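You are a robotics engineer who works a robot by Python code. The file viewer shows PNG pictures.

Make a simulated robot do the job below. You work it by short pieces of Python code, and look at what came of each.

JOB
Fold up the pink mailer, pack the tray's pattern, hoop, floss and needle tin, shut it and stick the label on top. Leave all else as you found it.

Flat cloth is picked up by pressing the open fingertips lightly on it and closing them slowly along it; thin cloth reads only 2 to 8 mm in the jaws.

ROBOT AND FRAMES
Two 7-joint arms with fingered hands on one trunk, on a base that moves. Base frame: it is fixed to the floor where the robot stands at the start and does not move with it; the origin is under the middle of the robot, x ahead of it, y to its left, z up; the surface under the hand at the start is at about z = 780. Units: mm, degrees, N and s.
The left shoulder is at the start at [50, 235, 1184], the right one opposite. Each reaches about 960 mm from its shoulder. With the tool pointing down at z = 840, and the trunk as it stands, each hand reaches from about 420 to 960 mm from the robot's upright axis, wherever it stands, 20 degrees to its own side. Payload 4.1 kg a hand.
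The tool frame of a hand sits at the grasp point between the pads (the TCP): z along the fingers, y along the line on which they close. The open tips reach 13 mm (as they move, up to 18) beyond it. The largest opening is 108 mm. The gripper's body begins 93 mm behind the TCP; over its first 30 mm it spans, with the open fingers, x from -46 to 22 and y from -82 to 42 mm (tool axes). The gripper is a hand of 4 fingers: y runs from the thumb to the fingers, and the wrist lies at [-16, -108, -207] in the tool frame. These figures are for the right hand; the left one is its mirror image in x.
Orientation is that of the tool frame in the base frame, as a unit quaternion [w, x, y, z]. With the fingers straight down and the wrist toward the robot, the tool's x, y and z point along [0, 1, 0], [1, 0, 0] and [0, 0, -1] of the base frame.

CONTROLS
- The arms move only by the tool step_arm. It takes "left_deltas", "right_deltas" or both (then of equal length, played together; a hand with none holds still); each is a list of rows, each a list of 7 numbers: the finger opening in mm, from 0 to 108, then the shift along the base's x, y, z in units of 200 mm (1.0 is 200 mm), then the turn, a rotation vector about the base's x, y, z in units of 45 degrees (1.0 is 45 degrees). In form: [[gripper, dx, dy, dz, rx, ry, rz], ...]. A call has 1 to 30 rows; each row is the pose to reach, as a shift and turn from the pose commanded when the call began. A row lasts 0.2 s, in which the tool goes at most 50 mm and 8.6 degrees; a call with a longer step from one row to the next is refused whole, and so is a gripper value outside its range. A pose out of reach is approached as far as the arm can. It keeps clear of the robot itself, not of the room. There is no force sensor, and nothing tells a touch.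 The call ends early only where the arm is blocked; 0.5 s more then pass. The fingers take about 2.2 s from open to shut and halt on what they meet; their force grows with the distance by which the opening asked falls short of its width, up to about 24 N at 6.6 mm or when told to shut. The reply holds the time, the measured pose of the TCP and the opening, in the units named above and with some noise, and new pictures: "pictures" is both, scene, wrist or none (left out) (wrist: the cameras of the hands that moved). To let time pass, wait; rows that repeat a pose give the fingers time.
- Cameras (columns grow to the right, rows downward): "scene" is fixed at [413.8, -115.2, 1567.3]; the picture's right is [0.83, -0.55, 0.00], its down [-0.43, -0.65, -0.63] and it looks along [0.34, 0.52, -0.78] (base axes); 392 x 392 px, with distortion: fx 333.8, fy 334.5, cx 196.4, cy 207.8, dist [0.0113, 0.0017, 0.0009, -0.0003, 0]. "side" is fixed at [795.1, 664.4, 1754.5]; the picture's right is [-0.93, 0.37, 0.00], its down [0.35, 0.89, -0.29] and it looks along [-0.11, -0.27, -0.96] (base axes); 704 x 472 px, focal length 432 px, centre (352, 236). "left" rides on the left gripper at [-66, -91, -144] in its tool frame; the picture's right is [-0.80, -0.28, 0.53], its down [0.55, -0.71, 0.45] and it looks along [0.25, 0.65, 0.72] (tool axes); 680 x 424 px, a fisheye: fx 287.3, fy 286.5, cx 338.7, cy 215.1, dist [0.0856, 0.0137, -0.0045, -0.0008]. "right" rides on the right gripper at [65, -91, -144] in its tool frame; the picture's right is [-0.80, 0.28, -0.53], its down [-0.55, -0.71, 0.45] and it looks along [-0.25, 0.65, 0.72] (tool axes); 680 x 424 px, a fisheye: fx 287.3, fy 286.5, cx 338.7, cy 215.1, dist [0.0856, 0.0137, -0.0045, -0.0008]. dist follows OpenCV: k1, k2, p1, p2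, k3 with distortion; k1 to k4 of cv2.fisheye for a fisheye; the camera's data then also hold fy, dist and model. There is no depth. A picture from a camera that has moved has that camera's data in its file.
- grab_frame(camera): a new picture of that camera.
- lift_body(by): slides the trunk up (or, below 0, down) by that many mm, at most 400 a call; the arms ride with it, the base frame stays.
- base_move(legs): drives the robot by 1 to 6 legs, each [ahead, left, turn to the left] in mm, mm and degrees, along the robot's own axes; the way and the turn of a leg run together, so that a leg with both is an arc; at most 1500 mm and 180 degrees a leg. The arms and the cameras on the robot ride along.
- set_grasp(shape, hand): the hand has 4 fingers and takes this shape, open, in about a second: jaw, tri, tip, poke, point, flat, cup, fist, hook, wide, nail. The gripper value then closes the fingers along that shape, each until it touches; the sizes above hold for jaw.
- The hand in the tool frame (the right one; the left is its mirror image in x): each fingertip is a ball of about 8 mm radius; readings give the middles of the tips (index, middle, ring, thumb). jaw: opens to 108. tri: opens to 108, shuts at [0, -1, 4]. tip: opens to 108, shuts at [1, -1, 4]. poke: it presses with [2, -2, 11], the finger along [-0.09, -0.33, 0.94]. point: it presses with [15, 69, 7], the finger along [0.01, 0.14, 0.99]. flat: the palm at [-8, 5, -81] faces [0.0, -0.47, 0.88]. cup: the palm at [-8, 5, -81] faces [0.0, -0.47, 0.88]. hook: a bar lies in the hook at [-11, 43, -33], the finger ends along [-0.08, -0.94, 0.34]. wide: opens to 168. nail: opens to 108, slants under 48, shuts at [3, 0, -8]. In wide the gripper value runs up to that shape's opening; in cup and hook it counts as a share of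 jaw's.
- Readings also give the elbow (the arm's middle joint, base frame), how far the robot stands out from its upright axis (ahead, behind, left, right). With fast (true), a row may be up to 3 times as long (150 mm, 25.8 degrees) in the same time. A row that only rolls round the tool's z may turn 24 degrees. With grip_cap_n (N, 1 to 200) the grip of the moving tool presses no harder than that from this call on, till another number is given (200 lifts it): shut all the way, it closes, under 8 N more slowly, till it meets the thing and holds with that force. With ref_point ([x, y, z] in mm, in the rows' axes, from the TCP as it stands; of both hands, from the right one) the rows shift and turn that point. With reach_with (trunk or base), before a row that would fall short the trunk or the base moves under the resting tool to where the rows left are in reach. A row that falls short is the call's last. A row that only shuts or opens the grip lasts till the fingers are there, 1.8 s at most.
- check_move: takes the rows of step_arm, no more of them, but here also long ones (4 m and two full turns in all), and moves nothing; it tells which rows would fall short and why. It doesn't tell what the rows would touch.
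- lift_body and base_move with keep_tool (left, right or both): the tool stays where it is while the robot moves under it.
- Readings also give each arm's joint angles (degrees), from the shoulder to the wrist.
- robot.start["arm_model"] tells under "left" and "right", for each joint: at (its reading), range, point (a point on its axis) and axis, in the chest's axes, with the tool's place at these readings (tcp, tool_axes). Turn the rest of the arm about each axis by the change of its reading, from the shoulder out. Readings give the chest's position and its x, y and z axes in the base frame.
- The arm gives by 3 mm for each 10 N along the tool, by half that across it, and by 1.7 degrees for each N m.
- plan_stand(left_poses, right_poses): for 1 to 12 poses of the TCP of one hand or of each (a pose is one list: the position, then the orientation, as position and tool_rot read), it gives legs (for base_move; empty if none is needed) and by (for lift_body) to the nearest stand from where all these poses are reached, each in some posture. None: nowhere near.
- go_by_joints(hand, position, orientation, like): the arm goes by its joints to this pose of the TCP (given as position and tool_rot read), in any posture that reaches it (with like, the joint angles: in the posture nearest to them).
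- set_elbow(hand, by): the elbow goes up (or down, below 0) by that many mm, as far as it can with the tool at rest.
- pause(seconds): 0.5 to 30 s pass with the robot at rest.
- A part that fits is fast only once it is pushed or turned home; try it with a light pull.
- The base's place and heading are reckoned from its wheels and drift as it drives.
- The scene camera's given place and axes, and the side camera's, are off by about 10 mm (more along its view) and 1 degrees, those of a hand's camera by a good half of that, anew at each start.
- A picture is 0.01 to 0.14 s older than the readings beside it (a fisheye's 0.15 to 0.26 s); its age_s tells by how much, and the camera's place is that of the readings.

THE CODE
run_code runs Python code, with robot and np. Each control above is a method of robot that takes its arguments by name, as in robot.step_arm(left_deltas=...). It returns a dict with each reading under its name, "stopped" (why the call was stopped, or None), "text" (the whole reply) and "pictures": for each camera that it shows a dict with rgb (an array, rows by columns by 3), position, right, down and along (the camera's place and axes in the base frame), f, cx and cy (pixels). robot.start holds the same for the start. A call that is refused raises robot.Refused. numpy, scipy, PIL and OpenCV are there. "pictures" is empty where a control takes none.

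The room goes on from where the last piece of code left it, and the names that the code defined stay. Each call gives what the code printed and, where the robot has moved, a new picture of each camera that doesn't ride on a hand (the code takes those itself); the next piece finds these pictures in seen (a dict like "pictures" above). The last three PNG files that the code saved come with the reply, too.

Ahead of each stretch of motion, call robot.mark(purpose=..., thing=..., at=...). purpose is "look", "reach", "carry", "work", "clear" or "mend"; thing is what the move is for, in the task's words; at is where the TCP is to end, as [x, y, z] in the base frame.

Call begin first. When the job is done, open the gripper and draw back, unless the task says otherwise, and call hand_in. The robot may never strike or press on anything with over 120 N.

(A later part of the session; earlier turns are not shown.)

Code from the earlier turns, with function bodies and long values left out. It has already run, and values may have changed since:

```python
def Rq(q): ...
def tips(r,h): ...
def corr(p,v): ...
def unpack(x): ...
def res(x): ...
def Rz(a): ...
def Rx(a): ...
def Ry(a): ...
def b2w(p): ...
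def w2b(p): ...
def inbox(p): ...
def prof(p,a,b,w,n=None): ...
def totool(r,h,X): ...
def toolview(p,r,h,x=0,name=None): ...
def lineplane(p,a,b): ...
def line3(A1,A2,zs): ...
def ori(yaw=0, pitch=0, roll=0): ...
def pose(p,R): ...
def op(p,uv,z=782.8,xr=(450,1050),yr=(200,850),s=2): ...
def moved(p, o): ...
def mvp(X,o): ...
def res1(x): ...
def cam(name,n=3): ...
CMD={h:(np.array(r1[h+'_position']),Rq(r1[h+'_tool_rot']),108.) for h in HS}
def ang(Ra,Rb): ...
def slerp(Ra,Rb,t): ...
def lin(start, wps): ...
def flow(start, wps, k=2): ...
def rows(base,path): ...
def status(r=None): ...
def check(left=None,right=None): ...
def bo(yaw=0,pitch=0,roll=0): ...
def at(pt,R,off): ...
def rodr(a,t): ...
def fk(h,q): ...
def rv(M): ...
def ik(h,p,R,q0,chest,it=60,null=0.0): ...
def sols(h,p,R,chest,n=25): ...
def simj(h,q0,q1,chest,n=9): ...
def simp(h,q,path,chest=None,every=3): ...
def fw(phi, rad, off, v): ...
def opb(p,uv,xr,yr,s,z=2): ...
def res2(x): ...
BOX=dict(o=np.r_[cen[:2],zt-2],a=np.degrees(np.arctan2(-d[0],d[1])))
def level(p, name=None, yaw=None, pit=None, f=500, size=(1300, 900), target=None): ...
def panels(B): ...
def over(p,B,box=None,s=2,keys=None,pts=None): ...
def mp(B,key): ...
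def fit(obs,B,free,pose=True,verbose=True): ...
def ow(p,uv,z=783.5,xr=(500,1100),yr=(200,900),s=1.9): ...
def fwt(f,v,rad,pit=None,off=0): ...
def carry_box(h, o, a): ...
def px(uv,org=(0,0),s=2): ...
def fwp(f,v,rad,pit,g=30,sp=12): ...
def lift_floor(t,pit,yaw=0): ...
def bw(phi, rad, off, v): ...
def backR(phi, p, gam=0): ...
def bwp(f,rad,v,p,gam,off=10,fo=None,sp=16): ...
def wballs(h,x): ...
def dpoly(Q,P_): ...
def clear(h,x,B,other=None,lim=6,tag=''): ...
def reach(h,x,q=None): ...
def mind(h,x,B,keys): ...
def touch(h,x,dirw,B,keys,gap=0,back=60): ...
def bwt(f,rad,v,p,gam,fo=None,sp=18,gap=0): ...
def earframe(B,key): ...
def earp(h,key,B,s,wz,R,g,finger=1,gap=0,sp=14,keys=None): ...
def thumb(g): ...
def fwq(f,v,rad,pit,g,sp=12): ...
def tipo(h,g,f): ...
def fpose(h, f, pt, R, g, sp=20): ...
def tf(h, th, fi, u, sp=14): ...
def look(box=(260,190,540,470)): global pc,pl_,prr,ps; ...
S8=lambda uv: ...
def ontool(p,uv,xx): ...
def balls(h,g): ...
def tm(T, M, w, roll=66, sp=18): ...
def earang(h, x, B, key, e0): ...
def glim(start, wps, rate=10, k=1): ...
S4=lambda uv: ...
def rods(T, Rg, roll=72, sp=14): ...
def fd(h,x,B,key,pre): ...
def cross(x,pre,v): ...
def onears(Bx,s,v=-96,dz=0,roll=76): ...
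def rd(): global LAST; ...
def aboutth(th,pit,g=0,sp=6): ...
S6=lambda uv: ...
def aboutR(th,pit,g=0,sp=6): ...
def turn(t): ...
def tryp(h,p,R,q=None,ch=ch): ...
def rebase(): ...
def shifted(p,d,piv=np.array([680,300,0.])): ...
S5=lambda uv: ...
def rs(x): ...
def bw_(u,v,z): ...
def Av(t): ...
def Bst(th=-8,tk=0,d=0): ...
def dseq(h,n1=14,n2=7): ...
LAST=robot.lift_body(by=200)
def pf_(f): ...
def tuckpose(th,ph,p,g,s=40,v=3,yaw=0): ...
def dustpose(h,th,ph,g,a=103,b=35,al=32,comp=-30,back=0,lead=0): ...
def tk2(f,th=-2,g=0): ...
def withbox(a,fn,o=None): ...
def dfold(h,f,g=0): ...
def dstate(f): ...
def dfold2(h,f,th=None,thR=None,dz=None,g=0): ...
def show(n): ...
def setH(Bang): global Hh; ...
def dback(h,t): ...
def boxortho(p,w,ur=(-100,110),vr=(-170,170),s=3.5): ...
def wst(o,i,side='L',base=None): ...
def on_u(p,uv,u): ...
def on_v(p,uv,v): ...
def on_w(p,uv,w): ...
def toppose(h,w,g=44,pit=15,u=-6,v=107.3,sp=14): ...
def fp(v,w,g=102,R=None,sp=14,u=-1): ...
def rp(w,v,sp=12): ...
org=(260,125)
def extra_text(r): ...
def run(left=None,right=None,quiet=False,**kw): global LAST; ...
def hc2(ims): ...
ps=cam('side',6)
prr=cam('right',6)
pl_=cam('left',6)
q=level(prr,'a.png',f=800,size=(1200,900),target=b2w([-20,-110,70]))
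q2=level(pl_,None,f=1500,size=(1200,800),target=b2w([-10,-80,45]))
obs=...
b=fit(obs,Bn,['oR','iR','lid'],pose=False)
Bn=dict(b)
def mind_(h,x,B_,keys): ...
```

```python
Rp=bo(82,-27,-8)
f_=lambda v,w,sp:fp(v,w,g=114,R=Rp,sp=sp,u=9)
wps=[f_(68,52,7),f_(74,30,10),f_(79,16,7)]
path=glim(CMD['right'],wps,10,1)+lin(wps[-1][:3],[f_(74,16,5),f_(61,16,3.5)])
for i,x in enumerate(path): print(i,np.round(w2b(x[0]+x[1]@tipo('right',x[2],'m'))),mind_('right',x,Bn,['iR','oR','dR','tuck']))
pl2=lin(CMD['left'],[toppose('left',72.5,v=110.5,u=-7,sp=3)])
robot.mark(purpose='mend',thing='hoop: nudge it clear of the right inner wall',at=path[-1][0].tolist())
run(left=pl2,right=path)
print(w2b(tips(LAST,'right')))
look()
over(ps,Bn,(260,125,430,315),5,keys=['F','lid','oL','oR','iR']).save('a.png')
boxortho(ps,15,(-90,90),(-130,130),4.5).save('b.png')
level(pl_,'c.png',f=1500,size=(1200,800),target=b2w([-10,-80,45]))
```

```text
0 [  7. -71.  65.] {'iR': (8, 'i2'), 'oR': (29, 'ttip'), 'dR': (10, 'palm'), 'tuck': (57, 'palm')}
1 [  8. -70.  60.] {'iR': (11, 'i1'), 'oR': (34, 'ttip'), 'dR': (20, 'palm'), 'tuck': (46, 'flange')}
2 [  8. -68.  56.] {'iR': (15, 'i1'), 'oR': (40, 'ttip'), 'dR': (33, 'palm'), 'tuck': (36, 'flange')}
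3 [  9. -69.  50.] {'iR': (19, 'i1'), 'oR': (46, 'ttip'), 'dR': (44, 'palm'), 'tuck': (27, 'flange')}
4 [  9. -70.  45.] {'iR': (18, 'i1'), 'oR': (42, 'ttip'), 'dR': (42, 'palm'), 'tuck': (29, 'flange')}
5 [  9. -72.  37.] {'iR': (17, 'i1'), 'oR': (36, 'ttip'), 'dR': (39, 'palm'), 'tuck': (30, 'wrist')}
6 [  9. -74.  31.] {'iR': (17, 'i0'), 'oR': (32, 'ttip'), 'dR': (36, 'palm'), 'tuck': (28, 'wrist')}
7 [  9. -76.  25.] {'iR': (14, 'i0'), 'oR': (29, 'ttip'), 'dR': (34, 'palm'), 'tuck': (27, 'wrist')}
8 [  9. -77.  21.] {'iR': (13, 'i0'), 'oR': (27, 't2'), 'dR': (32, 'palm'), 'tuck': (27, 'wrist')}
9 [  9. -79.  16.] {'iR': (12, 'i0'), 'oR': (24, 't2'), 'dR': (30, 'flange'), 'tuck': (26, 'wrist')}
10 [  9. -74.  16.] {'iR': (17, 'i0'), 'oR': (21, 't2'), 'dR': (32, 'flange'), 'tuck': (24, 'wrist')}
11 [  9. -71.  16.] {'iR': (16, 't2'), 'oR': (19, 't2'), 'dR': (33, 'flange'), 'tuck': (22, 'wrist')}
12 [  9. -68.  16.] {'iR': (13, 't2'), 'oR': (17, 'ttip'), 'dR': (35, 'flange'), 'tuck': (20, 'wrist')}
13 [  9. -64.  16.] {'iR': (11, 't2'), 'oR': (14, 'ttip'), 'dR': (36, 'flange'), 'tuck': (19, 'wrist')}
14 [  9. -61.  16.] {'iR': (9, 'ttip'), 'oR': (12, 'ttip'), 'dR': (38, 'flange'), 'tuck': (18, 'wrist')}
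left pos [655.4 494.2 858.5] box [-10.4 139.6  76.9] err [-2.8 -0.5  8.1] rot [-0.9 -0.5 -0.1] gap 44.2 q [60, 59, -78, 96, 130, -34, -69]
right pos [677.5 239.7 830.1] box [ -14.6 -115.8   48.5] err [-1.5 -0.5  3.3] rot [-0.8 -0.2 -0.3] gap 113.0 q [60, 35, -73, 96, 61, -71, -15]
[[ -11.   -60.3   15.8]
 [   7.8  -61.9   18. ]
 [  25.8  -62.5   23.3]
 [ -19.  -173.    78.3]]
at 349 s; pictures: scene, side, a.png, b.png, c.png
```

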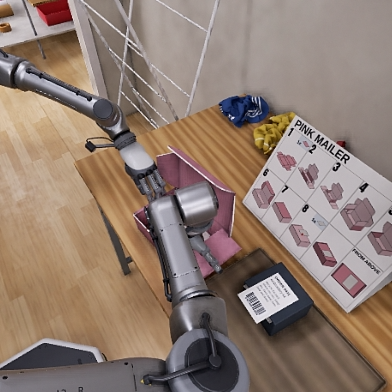

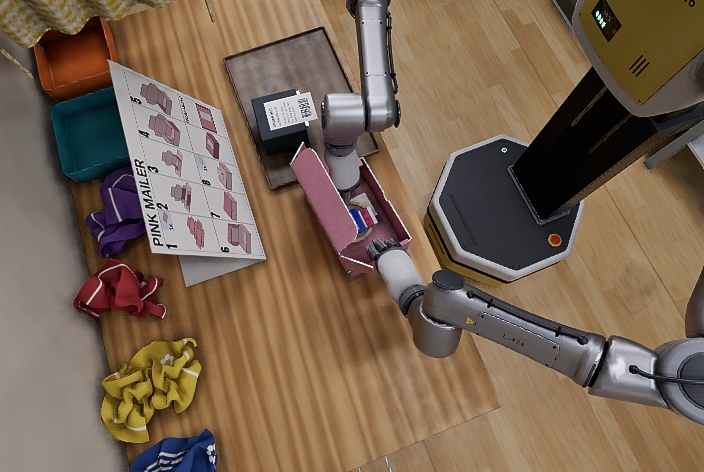

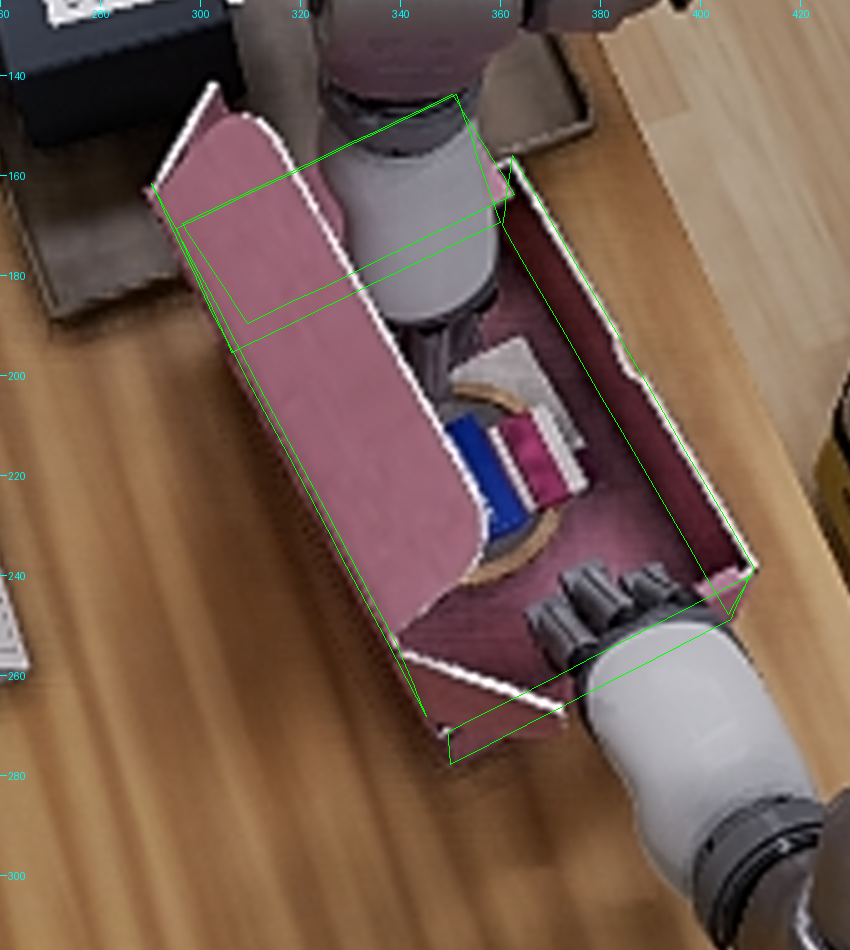

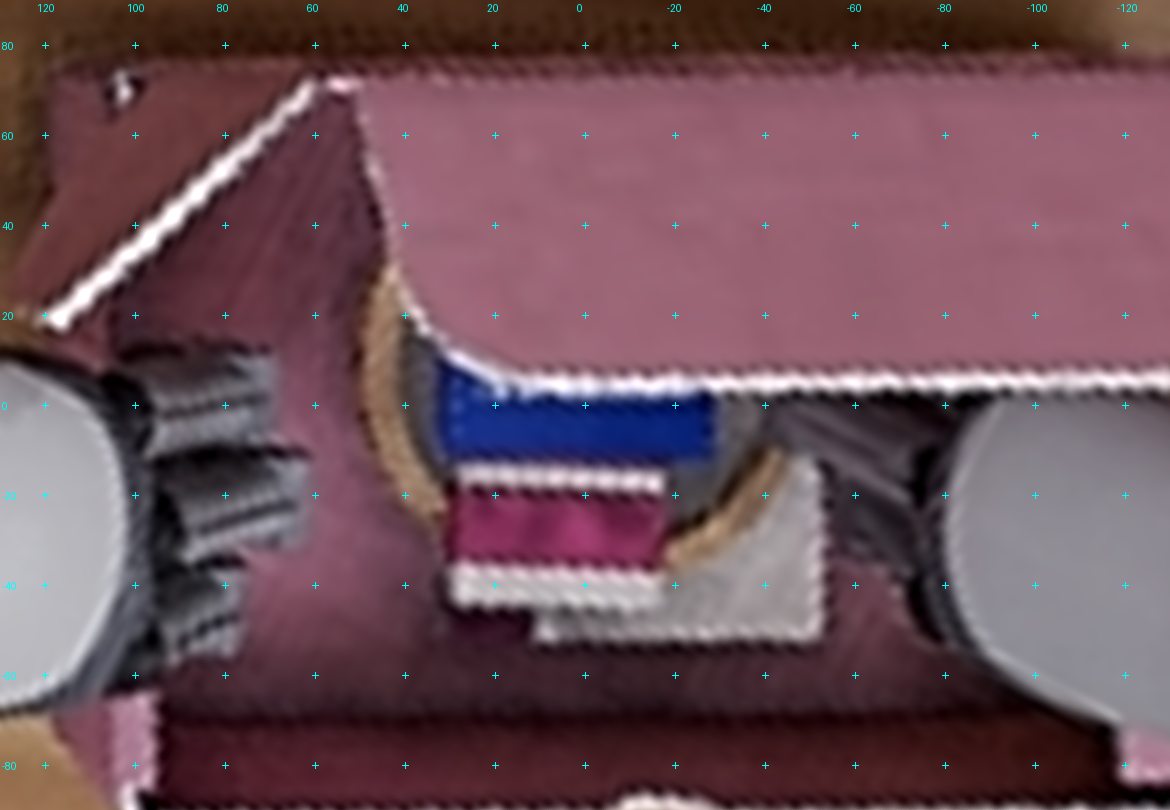

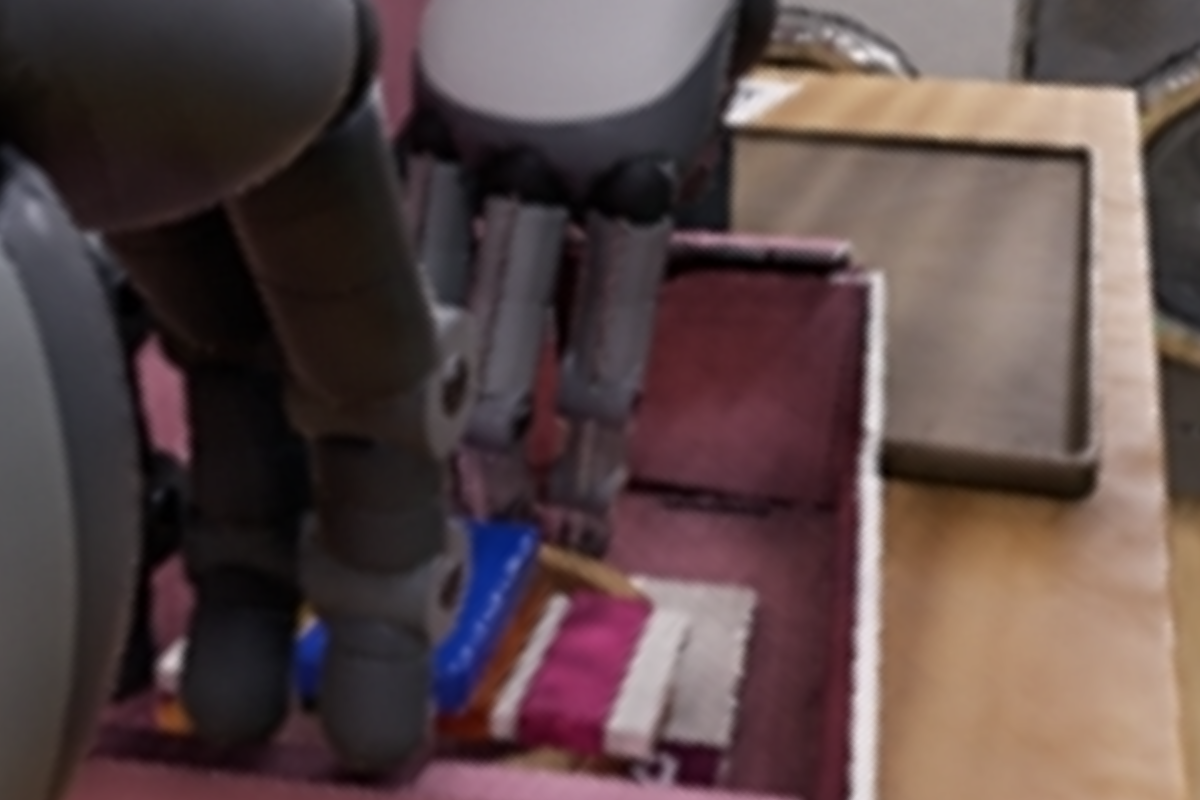

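```python
pLab2=ps
U0=-12
KR=[((178,62),(72,94),51,113),((156,50),(78,89),57,114),((136,52),(70,78),76,118),((122,48),(68,63),90,125),((120.5,42),(73,50),90,138),((121,37),(82,39),90,156)]
W=[tf('right',a_,b_,U0,14) for a_,b_,_,_ in KR]
Rq_=bo(90,-3)
xp=(b2w([U0,-116.5,35]),Rq_,18,10)
pre=[f_(66,28,12),fp(68,58,g=108,R=bo(85,-14,-5),sp=16,u=3)]
pathR=glim(CMD['right'],pre+W+[xp],10,1)
for i,x in enumerate(pathR): print(i,np.round(w2b(x[0]+x[1]@tipo('right',x[2],'m'))),np.round(w2b(x[0]+x[1]@tipo('right',x[2],'t'))),round(x[2]),mind_('right',x,Bn,['iR','oR','dR','tuck']))
check(right=pathR)
```

```text
0 [  9. -63.  22.] [ -18. -175.   81.] 114 {'iR': (15, 'ttip'), 'oR': (19, 'ttip'), 'dR': (39, 'flange'), 'tuck': (20, 'wrist')}
1 [  9. -66.  29.] [ -18. -178.   88.] 114 {'iR': (22, 'ttip'), 'oR': (26, 'ttip'), 'dR': (41, 'palm'), 'tuck': (24, 'wrist')}
2 [  6. -67.  43.] [ -15. -182.   88.] 111 {'iR': (17, 'i1'), 'oR': (29, 'ttip'), 'dR': (31, 'palm'), 'tuck': (38, 'flange')}
3 [  3. -67.  56.] [ -13. -185.   87.] 108 {'iR': (12, 'i1'), 'oR': (30, 'ttip'), 'dR': (23, 'palm'), 'tuck': (47, 'flange')}
4 [  1. -67.  67.] [ -11. -186.   82.] 105 {'iR': (11, 'i2'), 'oR': (26, 'ttip'), 'dR': (15, 'palm'), 'tuck': (58, 'palm')}
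5 [  0. -68.  76.] [  -9. -184.   75.] 102 {'iR': (11, 'i2'), 'oR': (21, 'ttip'), 'dR': (10, 'palm'), 'tuck': (63, 'palm')}
6 [ -1. -69.  84.] [  -7. -182.   68.] 99 {'iR': (11, 'i2'), 'oR': (15, 'ttip'), 'dR': (6, 'palm'), 'tuck': (65, 'palm')}
7 [ -2. -71.  91.] [  -6. -177.   61.] 96 {'iR': (10, 'ttip'), 'oR': (9, 'ttip'), 'dR': (2, 'palm'), 'tuck': (68, 'palm')}
8 [ -2. -73.  91.] [  -6. -171.   58.] 88 {'iR': (5, 'ttip'), 'oR': (2, 'ttip'), 'dR': (3, 'palm'), 'tuck': (70, 'palm')}
9 [ -2. -75.  90.] [  -7. -163.   54.] 80 {'iR': (1, 't2'), 'oR': (-4, 'ttip'), 'dR': (3, 'palm'), 'tuck': (74, 'palm')}
10 [ -2. -76.  88.] [  -7. -155.   50.] 72 {'iR': (-2, 't2'), 'oR': (-9, 'ttip'), 'dR': (3, 'palm'), 'tuck': (77, 'palm')}
11 [ -2. -73.  82.] [  -8. -146.   51.] 64 {'iR': (-9, 't2'), 'oR': (-5, 't2'), 'dR': (1, 'palm'), 'tuck': (74, 'palm')}
12 [ -2. -70.  76.] [  -8. -137.   51.] 56 {'iR': (-7, 't2'), 'oR': (1, 't2'), 'dR': (2, 'palm'), 'tuck': (73, 'palm')}
13 [ -2. -69.  69.] [  -9. -129.   50.] 48 {'iR': (-10, 't2'), 'oR': (5, 't2'), 'dR': (2, 'palm'), 'tuck': (74, 'palm')}
14 [ -2. -69.  61.] [ -10. -123.   47.] 40 {'iR': (-7, 't2'), 'oR': (8, 't2'), 'dR': (2, 'palm'), 'tuck': (75, 'palm')}
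15 [ -2. -74.  49.] [ -10. -121.   42.] 32 {'iR': (-7, 't1'), 'oR': (9, 't2'), 'dR': (3, 'palm'), 'tuck': (77, 'palm')}
16 [ -2. -83.  39.] [ -11. -122.   38.] 23 {'iR': (-9, 't1'), 'oR': (7, 't2'), 'dR': (2, 'palm'), 'tuck': (69, 'flange')}
17 [ -2. -91.  34.] [ -11. -128.   35.] 20 {'iR': (-10, 't1'), 'oR': (2, 't2'), 'dR': (1, 'palm'), 'tuck': (66, 'wrist')}
18 [  -2. -100.   30.] [ -11. -134.   33.] 18 {'iR': (-10, 't1'), 'oR': (-5, 'ttip'), 'dR': (1, 'palm'), 'tuck': (63, 'wrist')}
19 rows: every row is in reach
right fingertips at the last pose, as now bent (base frame): [[663.0, 301.0, 813.0], [682.0, 304.0, 813.0], [700.0, 306.0, 816.0], [692.0, 175.0, 822.0]]
at 349 s; pictures: scene, side
```

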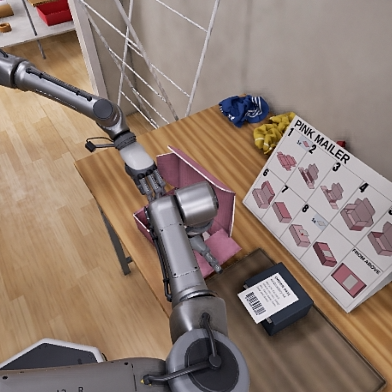

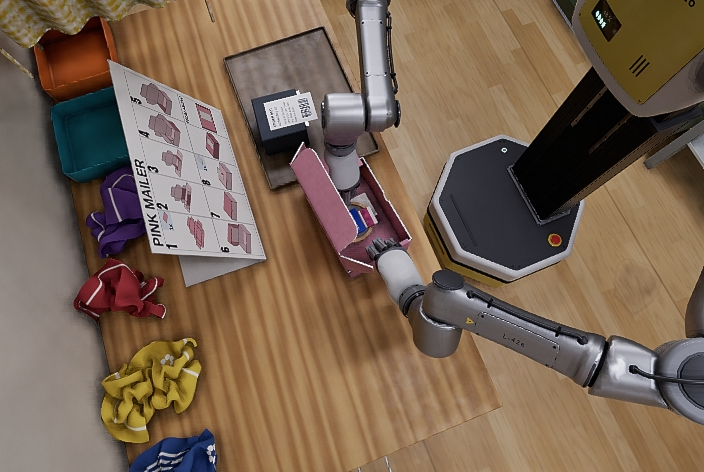

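```python
U0=-15
KR=[((178,63),(73,97)),((161,52),(83,93)),((147,50),(80,85)),((136,52),(70,77)),((122,48),(68,63)),((120.5,42),(73,50)),((121,37),(82,39))]
W=[tf('right',a_,b_,U0,14) for a_,b_ in KR]
xp=(b2w([U0,-113,35]),Rq_,15,10)
pathR=glim(CMD['right'],pre+W+[xp],10,1)+[(b2w([U0,-116,35]),Rq_,0)]
robot.mark(purpose='mend',thing="mailer's right side wall: fold the inner wall in again",at=pathR[-1][0].tolist())
ok=run(right=pathR)
print(w2b(tips(LAST,'right')))
look()
over(ps,wst(90,180,'R'),(260,125,430,315),5,keys=['F','lid','oL','oR']).save('a.png')
qa=level(pl_,'b.png',f=2400,size=(1000,800),target=b2w([-30,-107,38]));pRa=prr;pRal=pl_
level(prr,'c.png',f=900,size=(1200,800),target=b2w([-30,-105,45]))
```

```text
left pos [654.4 493.6 857.2] box [-11.4 139.1  75.6] err [-3.8 -1.1  6.8] rot [-1.1 -0.3 -0.2] gap 46.1 q [60, 59, -78, 95, 130, -34, -69]
right pos [676.9 250.1 831.3] box [ -14.1 -105.4   49.7] err [-0.2 10.6 14.7] rot [ 1.6 -1.8 -0.1] gap 57.8 q [54, 40, -63, 90, 90, -58, -47]
[[ -22.7  -66.6   43.5]
 [  -4.4  -65.9   43.7]
 [  12.   -68.9   51. ]
 [ -11.6 -138.2   48. ]]
at 354 s; pictures: scene, side, a.png, b.png, c.png
```

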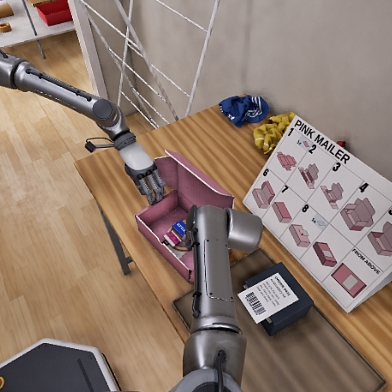

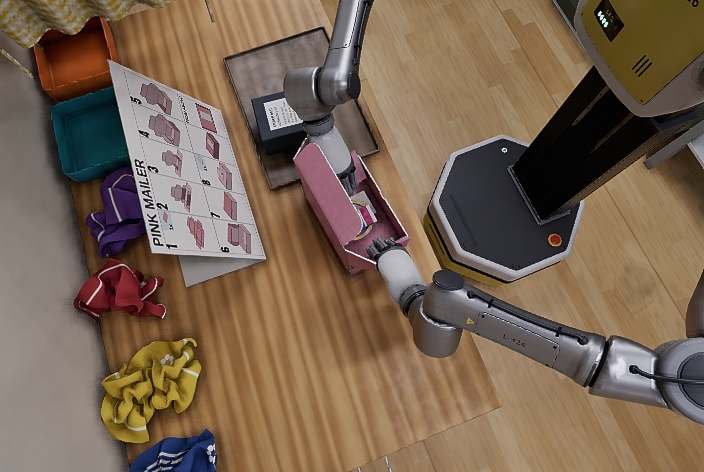

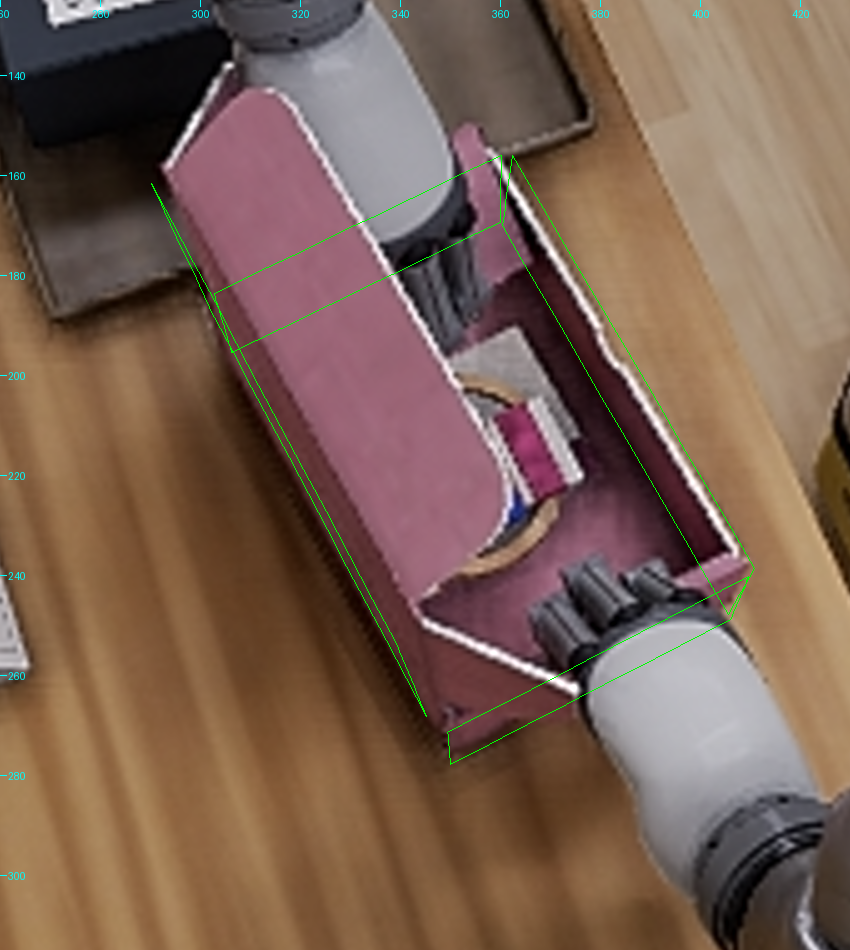

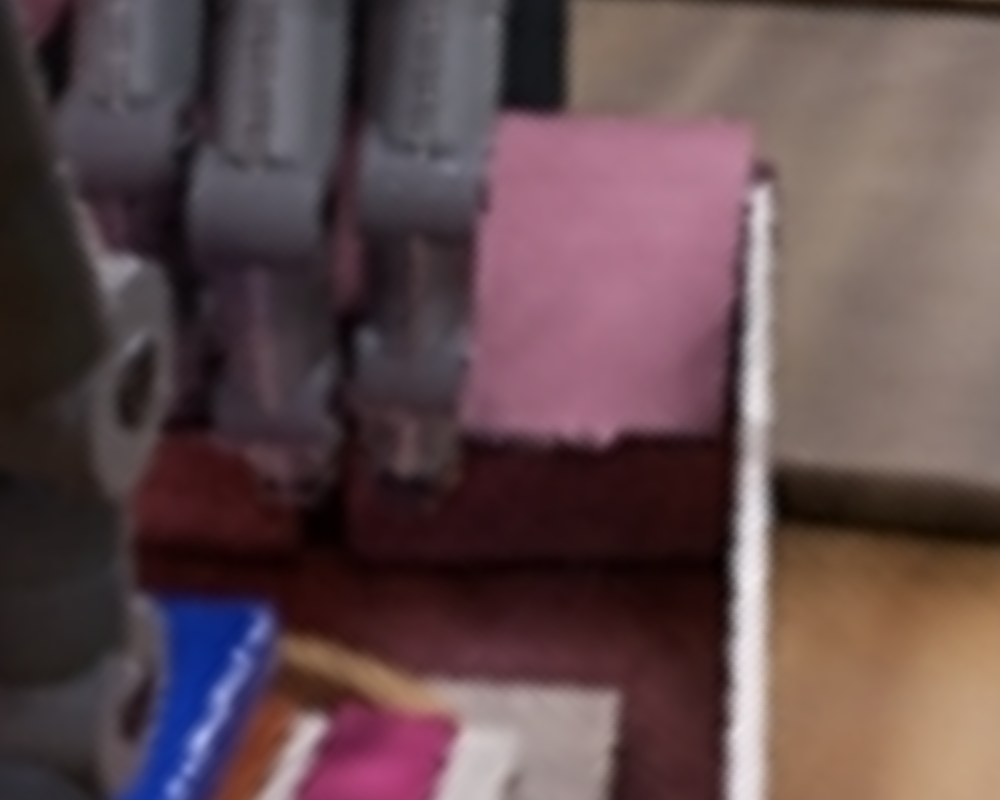

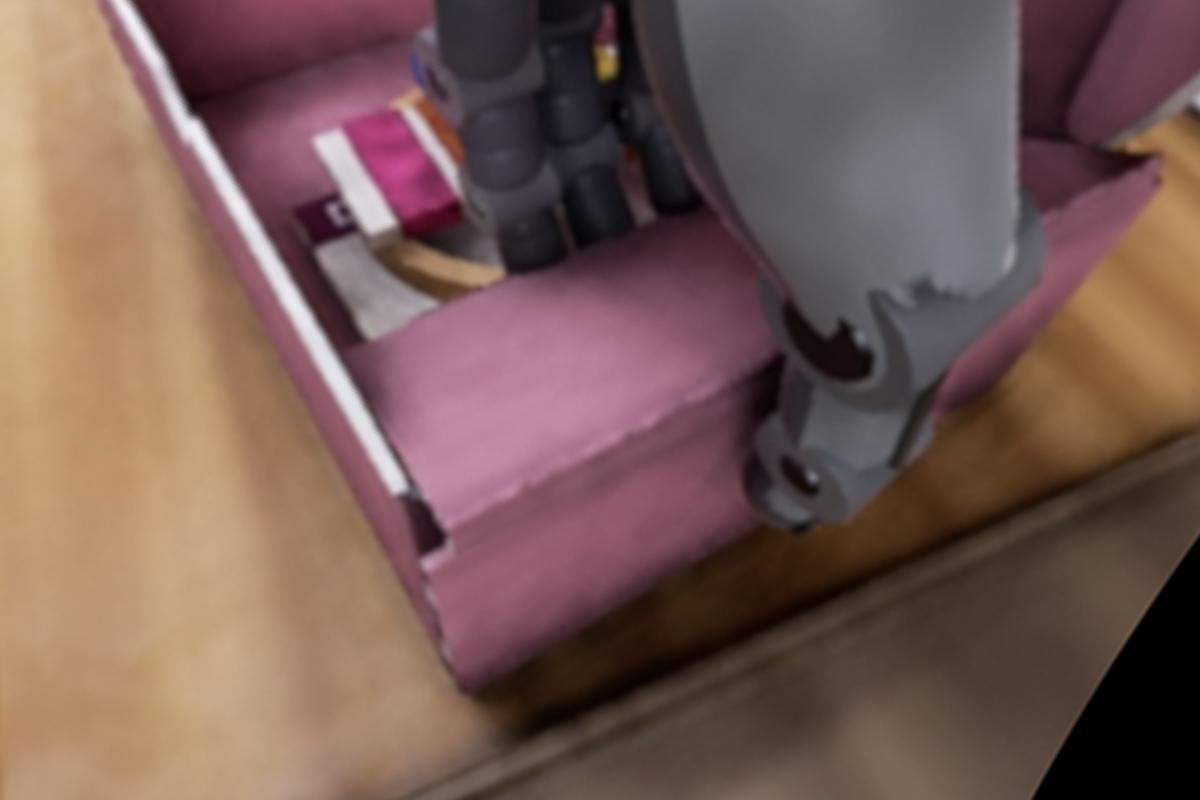

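```python
qc=level(prr,None,f=900,size=(1200,800),target=b2w([-30,-105,45]))
obs=[(ps,('F',1),px((488,150),org,5)),(ps,('F',2),px((738,553),org,5)),(ps,('lid',1),px((165,170),org,5)),(ps,('lid',2),px((418,607),org,5)),
     (ps,('iR',1),px((530,264),org,5)),(qc,('iR',1),np.array([347,352.])),(qc,('iR',0),np.array([448,530.])),(qc,('oR',1),np.array([425,565.])),(qc,('oR',0),np.array([465,690.])),(qc,('F',1),np.array([400,493.])),(qc,('oR',2),np.array([1160,160.])),(ps,('oL',1),px((750,562),org,5))]
BOXk=dict(BOX)
b=fit(obs,dict(Bn,oR=80,iR=135,F=90,B=90),['oR','iR','lid','F'],pose=True)
print(np.round(panels(b)['iR']),np.round(panels(b)['oR']))
print(w2b(tips(LAST,'right')),LAST['right_fingertips'])
over(qc,b,(0,0,1200,800),1,keys=['oR','iR','F','eFR']).save('a.png')
```

```text
{'o': array([679.2, 349.2, 781.6]), 'a': np.float64(7.266178929761988)} {'F': 91.5, 'B': 90.0, 'eFL': 90.0, 'eFR': 85.8, 'eBL': 90.0, 'lid': -1.9, 'oL': 90.0, 'iL': 180.0, 'eBR': 84.2, 'oR': 80.5, 'iR': 127.1, 'tuck': 51.0, 'dL': 48.0, 'dR': 48.0} 
res [ 0.5 -1.1  1.1  0.2 -0.7 -2.4  0.8  3.1  2.8  1.8 -1.5  1.  -0.8 -2.3  2.5  0.4  0.2 -1.8  1.5 -1.3  1.   4.1 -1.3 -3. ]
[[ -71. -122.   76.]
 [ -68.  -60.   44.]
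 [  68.  -60.   44.]
 [  71. -122.   76.]] [[ -74. -115.    1.]
 [ -74. -127.   72.]
 [  74. -127.   72.]
 [  74. -115.    1.]]
[[ -22.5  -59.    43.5]
 [  -4.2  -58.7   43.7]
 [  12.1  -62.1   51. ]
 [ -13.1 -130.8   48. ]] [[8.9, 38.9, 4.8], [-9.4, 39.7, 5.2], [-26.0, 36.6, -1.4], [-2.5, -32.7, 2.7]]
at 354 s; pictures: a.png
```

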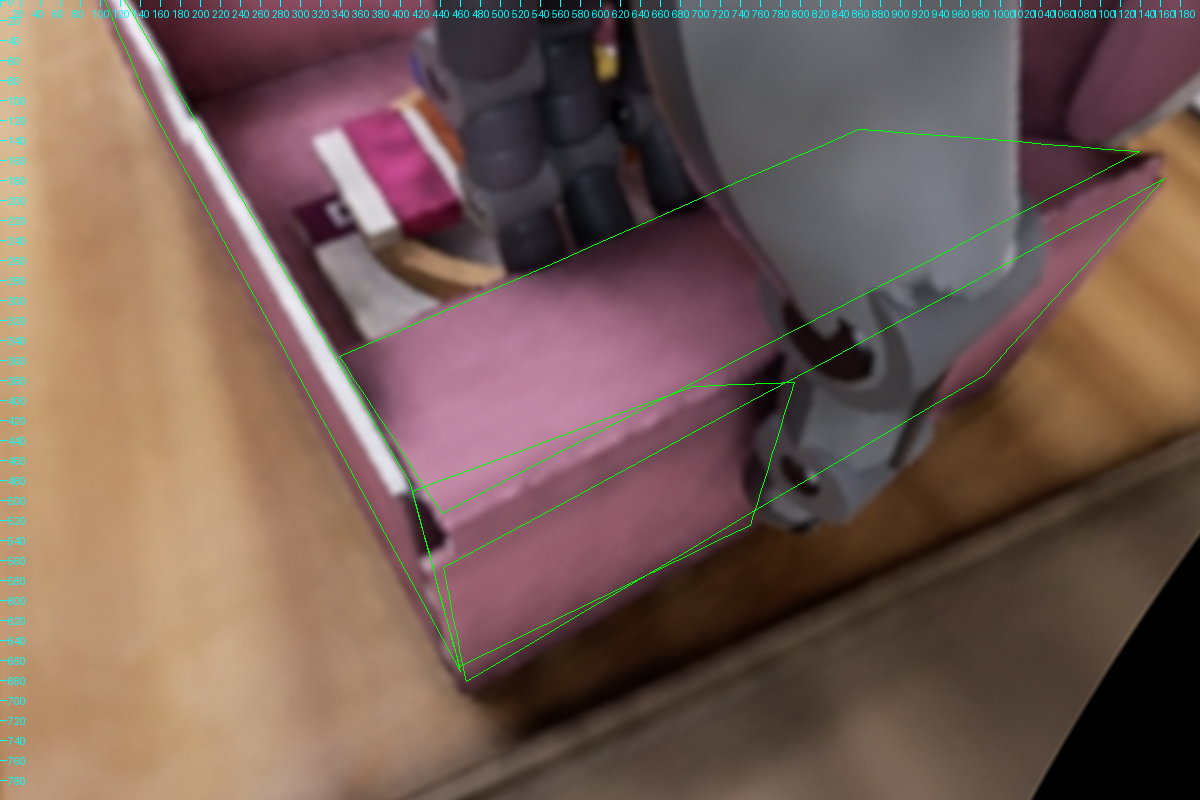

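```python
print('left tips',w2b(tips(LAST,'left')))
level(pl_,'a.png',f=1600,size=(1200,800),target=b2w([-30,110,65]))
pm=np.array(LAST['right_position']);Rm=Rq(LAST['right_tool_rot'])
x1=(pm+np.array([0,-3,-5.]),slerp(CMD['right'][1],Rm,0.5),58)
x2=(pm+np.array([0,0,2.]),Rm,62)
W=[tf('right',(130,51),(55,62),-15,8),tf('right',(125,50),(56,70),-15,6)]
print([round(w[2]) for w in W])
path=[x1,x2]+lin(x2,W)
robot.mark(purpose='mend',thing="mailer's right side wall: free the jammed inner wall",at=path[-1][0].tolist())
run(right=path)
print(w2b(tips(LAST,'right')),w2b(tips(LAST,'left')))
look()
over(ps,b,(260,125,430,315),5,keys=['F','lid','oL','oR']).save('b.png')
qc=level(prr,'c.png',f=900,size=(1200,800),target=b2w([-30,-105,45]))
```

```text
left tips [[-16.1 115.8  80.5]
 [  2.5 113.1  80.3]
 [ 19.6 117.1  84. ]
 [ -3.6 173.8  64.5]]
[61, 57]
left pos [656.5 492.1 856.7] box [ -4.5 144.6  75.1] err [-1.7 -2.6  6.3] rot [-0.4 -0.4 -0.1] gap 43.2 q [61, 59, -78, 96, 130, -34, -68]
right pos [674.8 252.8 847.6] box [-16.6 -95.   66. ] err [-1.  -4.4  3. ] rot [-0.8 -0.1 -0.6] gap 42.2 q [49, 40, -52, 85, 107, -60, -64]
[[ -24.1  -67.5   69.3]
 [  -5.2  -63.1   72.2]
 [  12.   -58.2   74.6]
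 [ -16.5 -110.7   62. ]] [[-13.1 115.   79. ]
 [  5.  127.   81.4]
 [ 21.6 115.3  83.2]
 [ -1.7 172.2  64.4]]
at 356 s; pictures: scene, side, a.png, b.png, c.png
```

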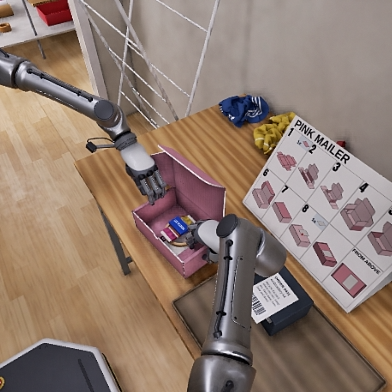

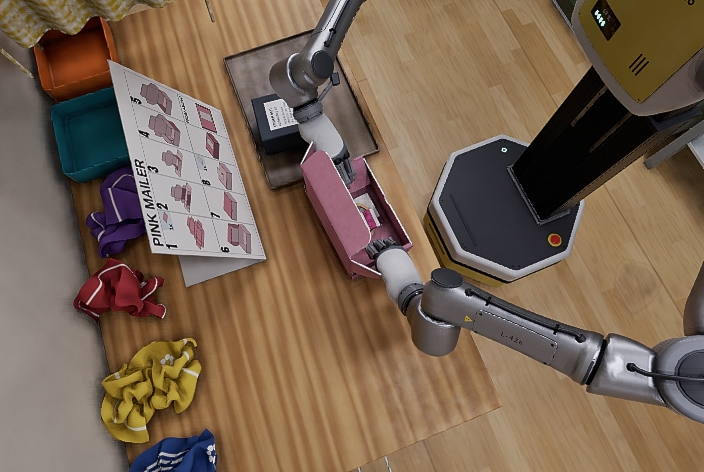

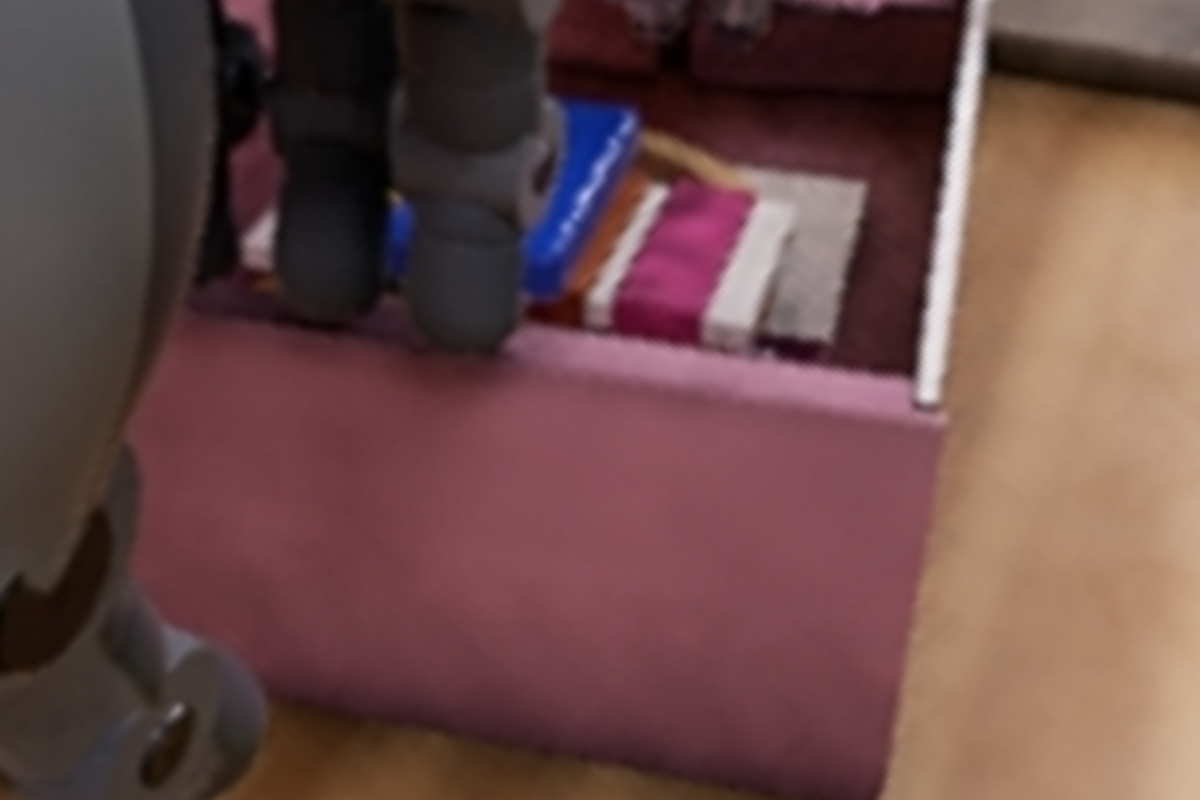

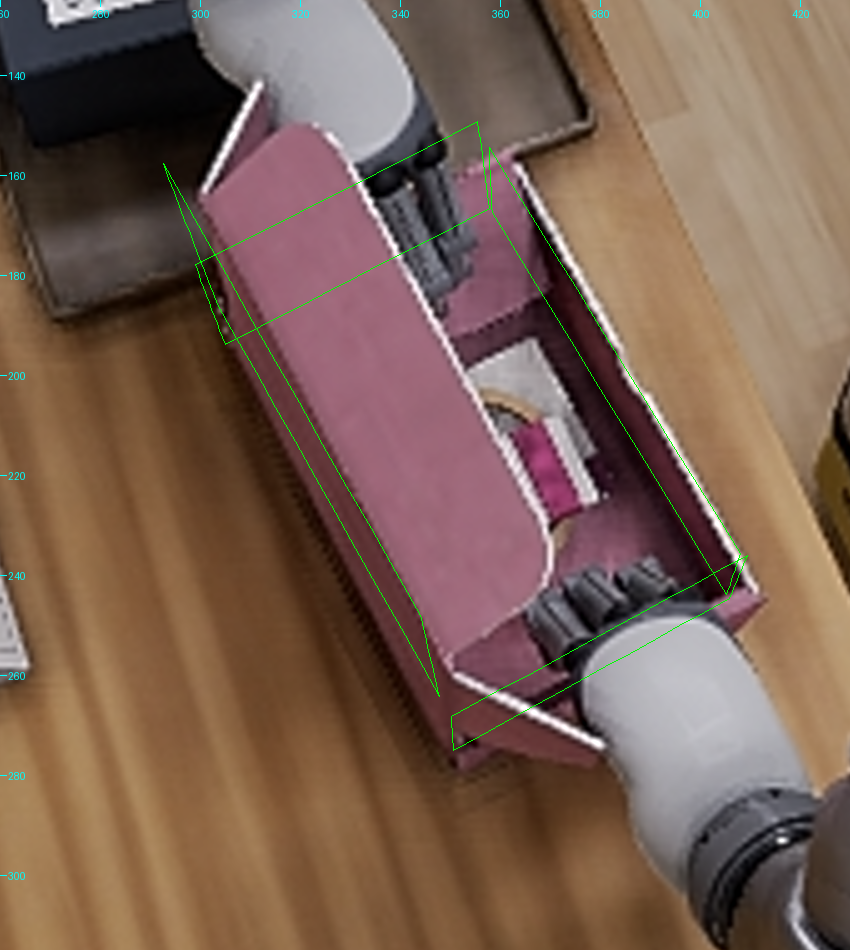

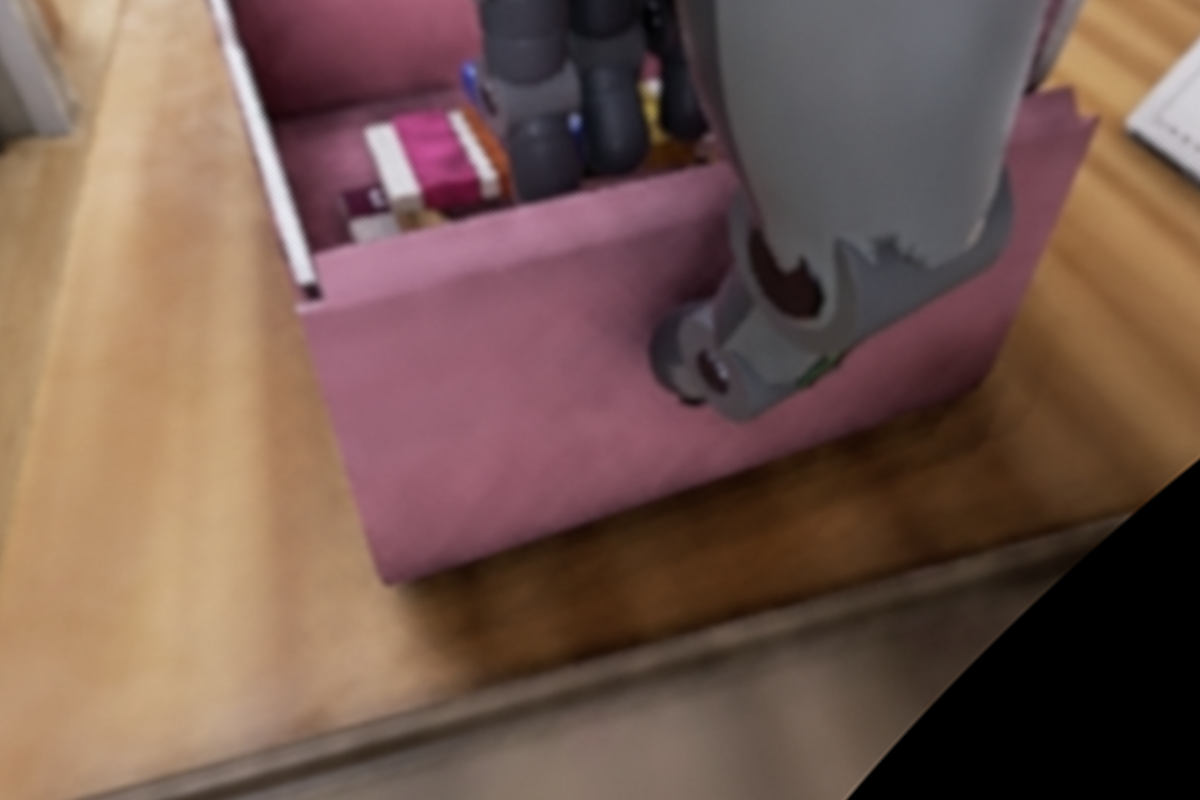

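```python
ql=level(pl_,'b.png',f=900,size=(1200,800),target=b2w([-30,60,55]))
obs=[(ps,('F',1),px((514,162),org,5)),(ps,('F',2),px((757,590),org,5)),(ps,('lid',1),px((203,194),org,5)),(ps,('lid',2),px((447,667),org,5)),
     (ps,('iR',1),px((548,292),org,5)),(qc,('oR',1),np.array([299,311.])),(qc,('oR',0),np.array([388,582.])),(qc,('F',1),np.array([307,283.])),(qc,('oR',2),np.array([1097,122.])),(qc,('oR',3),np.array([985,385.])),(ps,('oL',1),px((765,600),org,5)),(ps,('oL',3),px((458,768),org,5))]
b=fit(obs,dict(b,oR=90,iR=125,F=91,B=91,lid=5),['oR','iR','lid','F'],pose=True)
print(np.round(panels(b)['iR']),np.round(panels(b)['oR']))
print(w2b(tips(LAST,'right')),LAST['right_fingertips'],w2b(tips(LAST,'left')))
over(qc,b,(0,0,1200,800),1,keys=['oR','iR','F']).save('a.png')
over(ps,b,(260,125,430,315),5,keys=['F','lid','oL','oR','iR','B','tuck']).save('c.png')
```

```text
{'o': array([677.7, 366.2, 781.6]), 'a': np.float64(5.646611366680624)} {'F': 90.0, 'B': 91.0, 'eFL': 90.0, 'eFR': 85.8, 'eBL': 90.0, 'lid': -1.1, 'oL': 90.0, 'iL': 180.0, 'eBR': 84.2, 'oR': 90.4, 'iR': 152.9, 'tuck': 51.0, 'dL': 48.0, 'dR': 48.0} 
res [  1.7   6.7   1.    1.1  -1.5  -3.5  -0.6  -7.2  -4.2   2.2   2.8   1.9   0.2  -1.2   1.4   6.5 -15.5   5.5 -12.4   2.4  -1.2  -1.6   1.8   6.5]
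[[ -71. -108.   75.]
 [ -68.  -77.   13.]
 [  68.  -77.   13.]
 [  71. -108.   75.]] [[ -74. -115.    1.]
 [ -74. -114.   73.]
 [  74. -114.   73.]
 [  74. -115.    1.]]
[[ -22.3  -85.2   69.3]
 [  -3.5  -80.3   72.2]
 [  13.5  -74.9   74.6]
 [ -13.5 -128.2   62. ]] [[7.8, 27.4, 4.1], [-11.1, 32.6, 2.5], [-28.2, 38.1, 1.5], [-0.2, -16.1, -0.3]] [[-16.5  97.5  79. ]
 [  1.2 110.   81.4]
 [ 18.1  98.7  83.2]
 [ -6.7 155.   64.4]]
at 356 s; pictures: b.png, a.png, c.png
```

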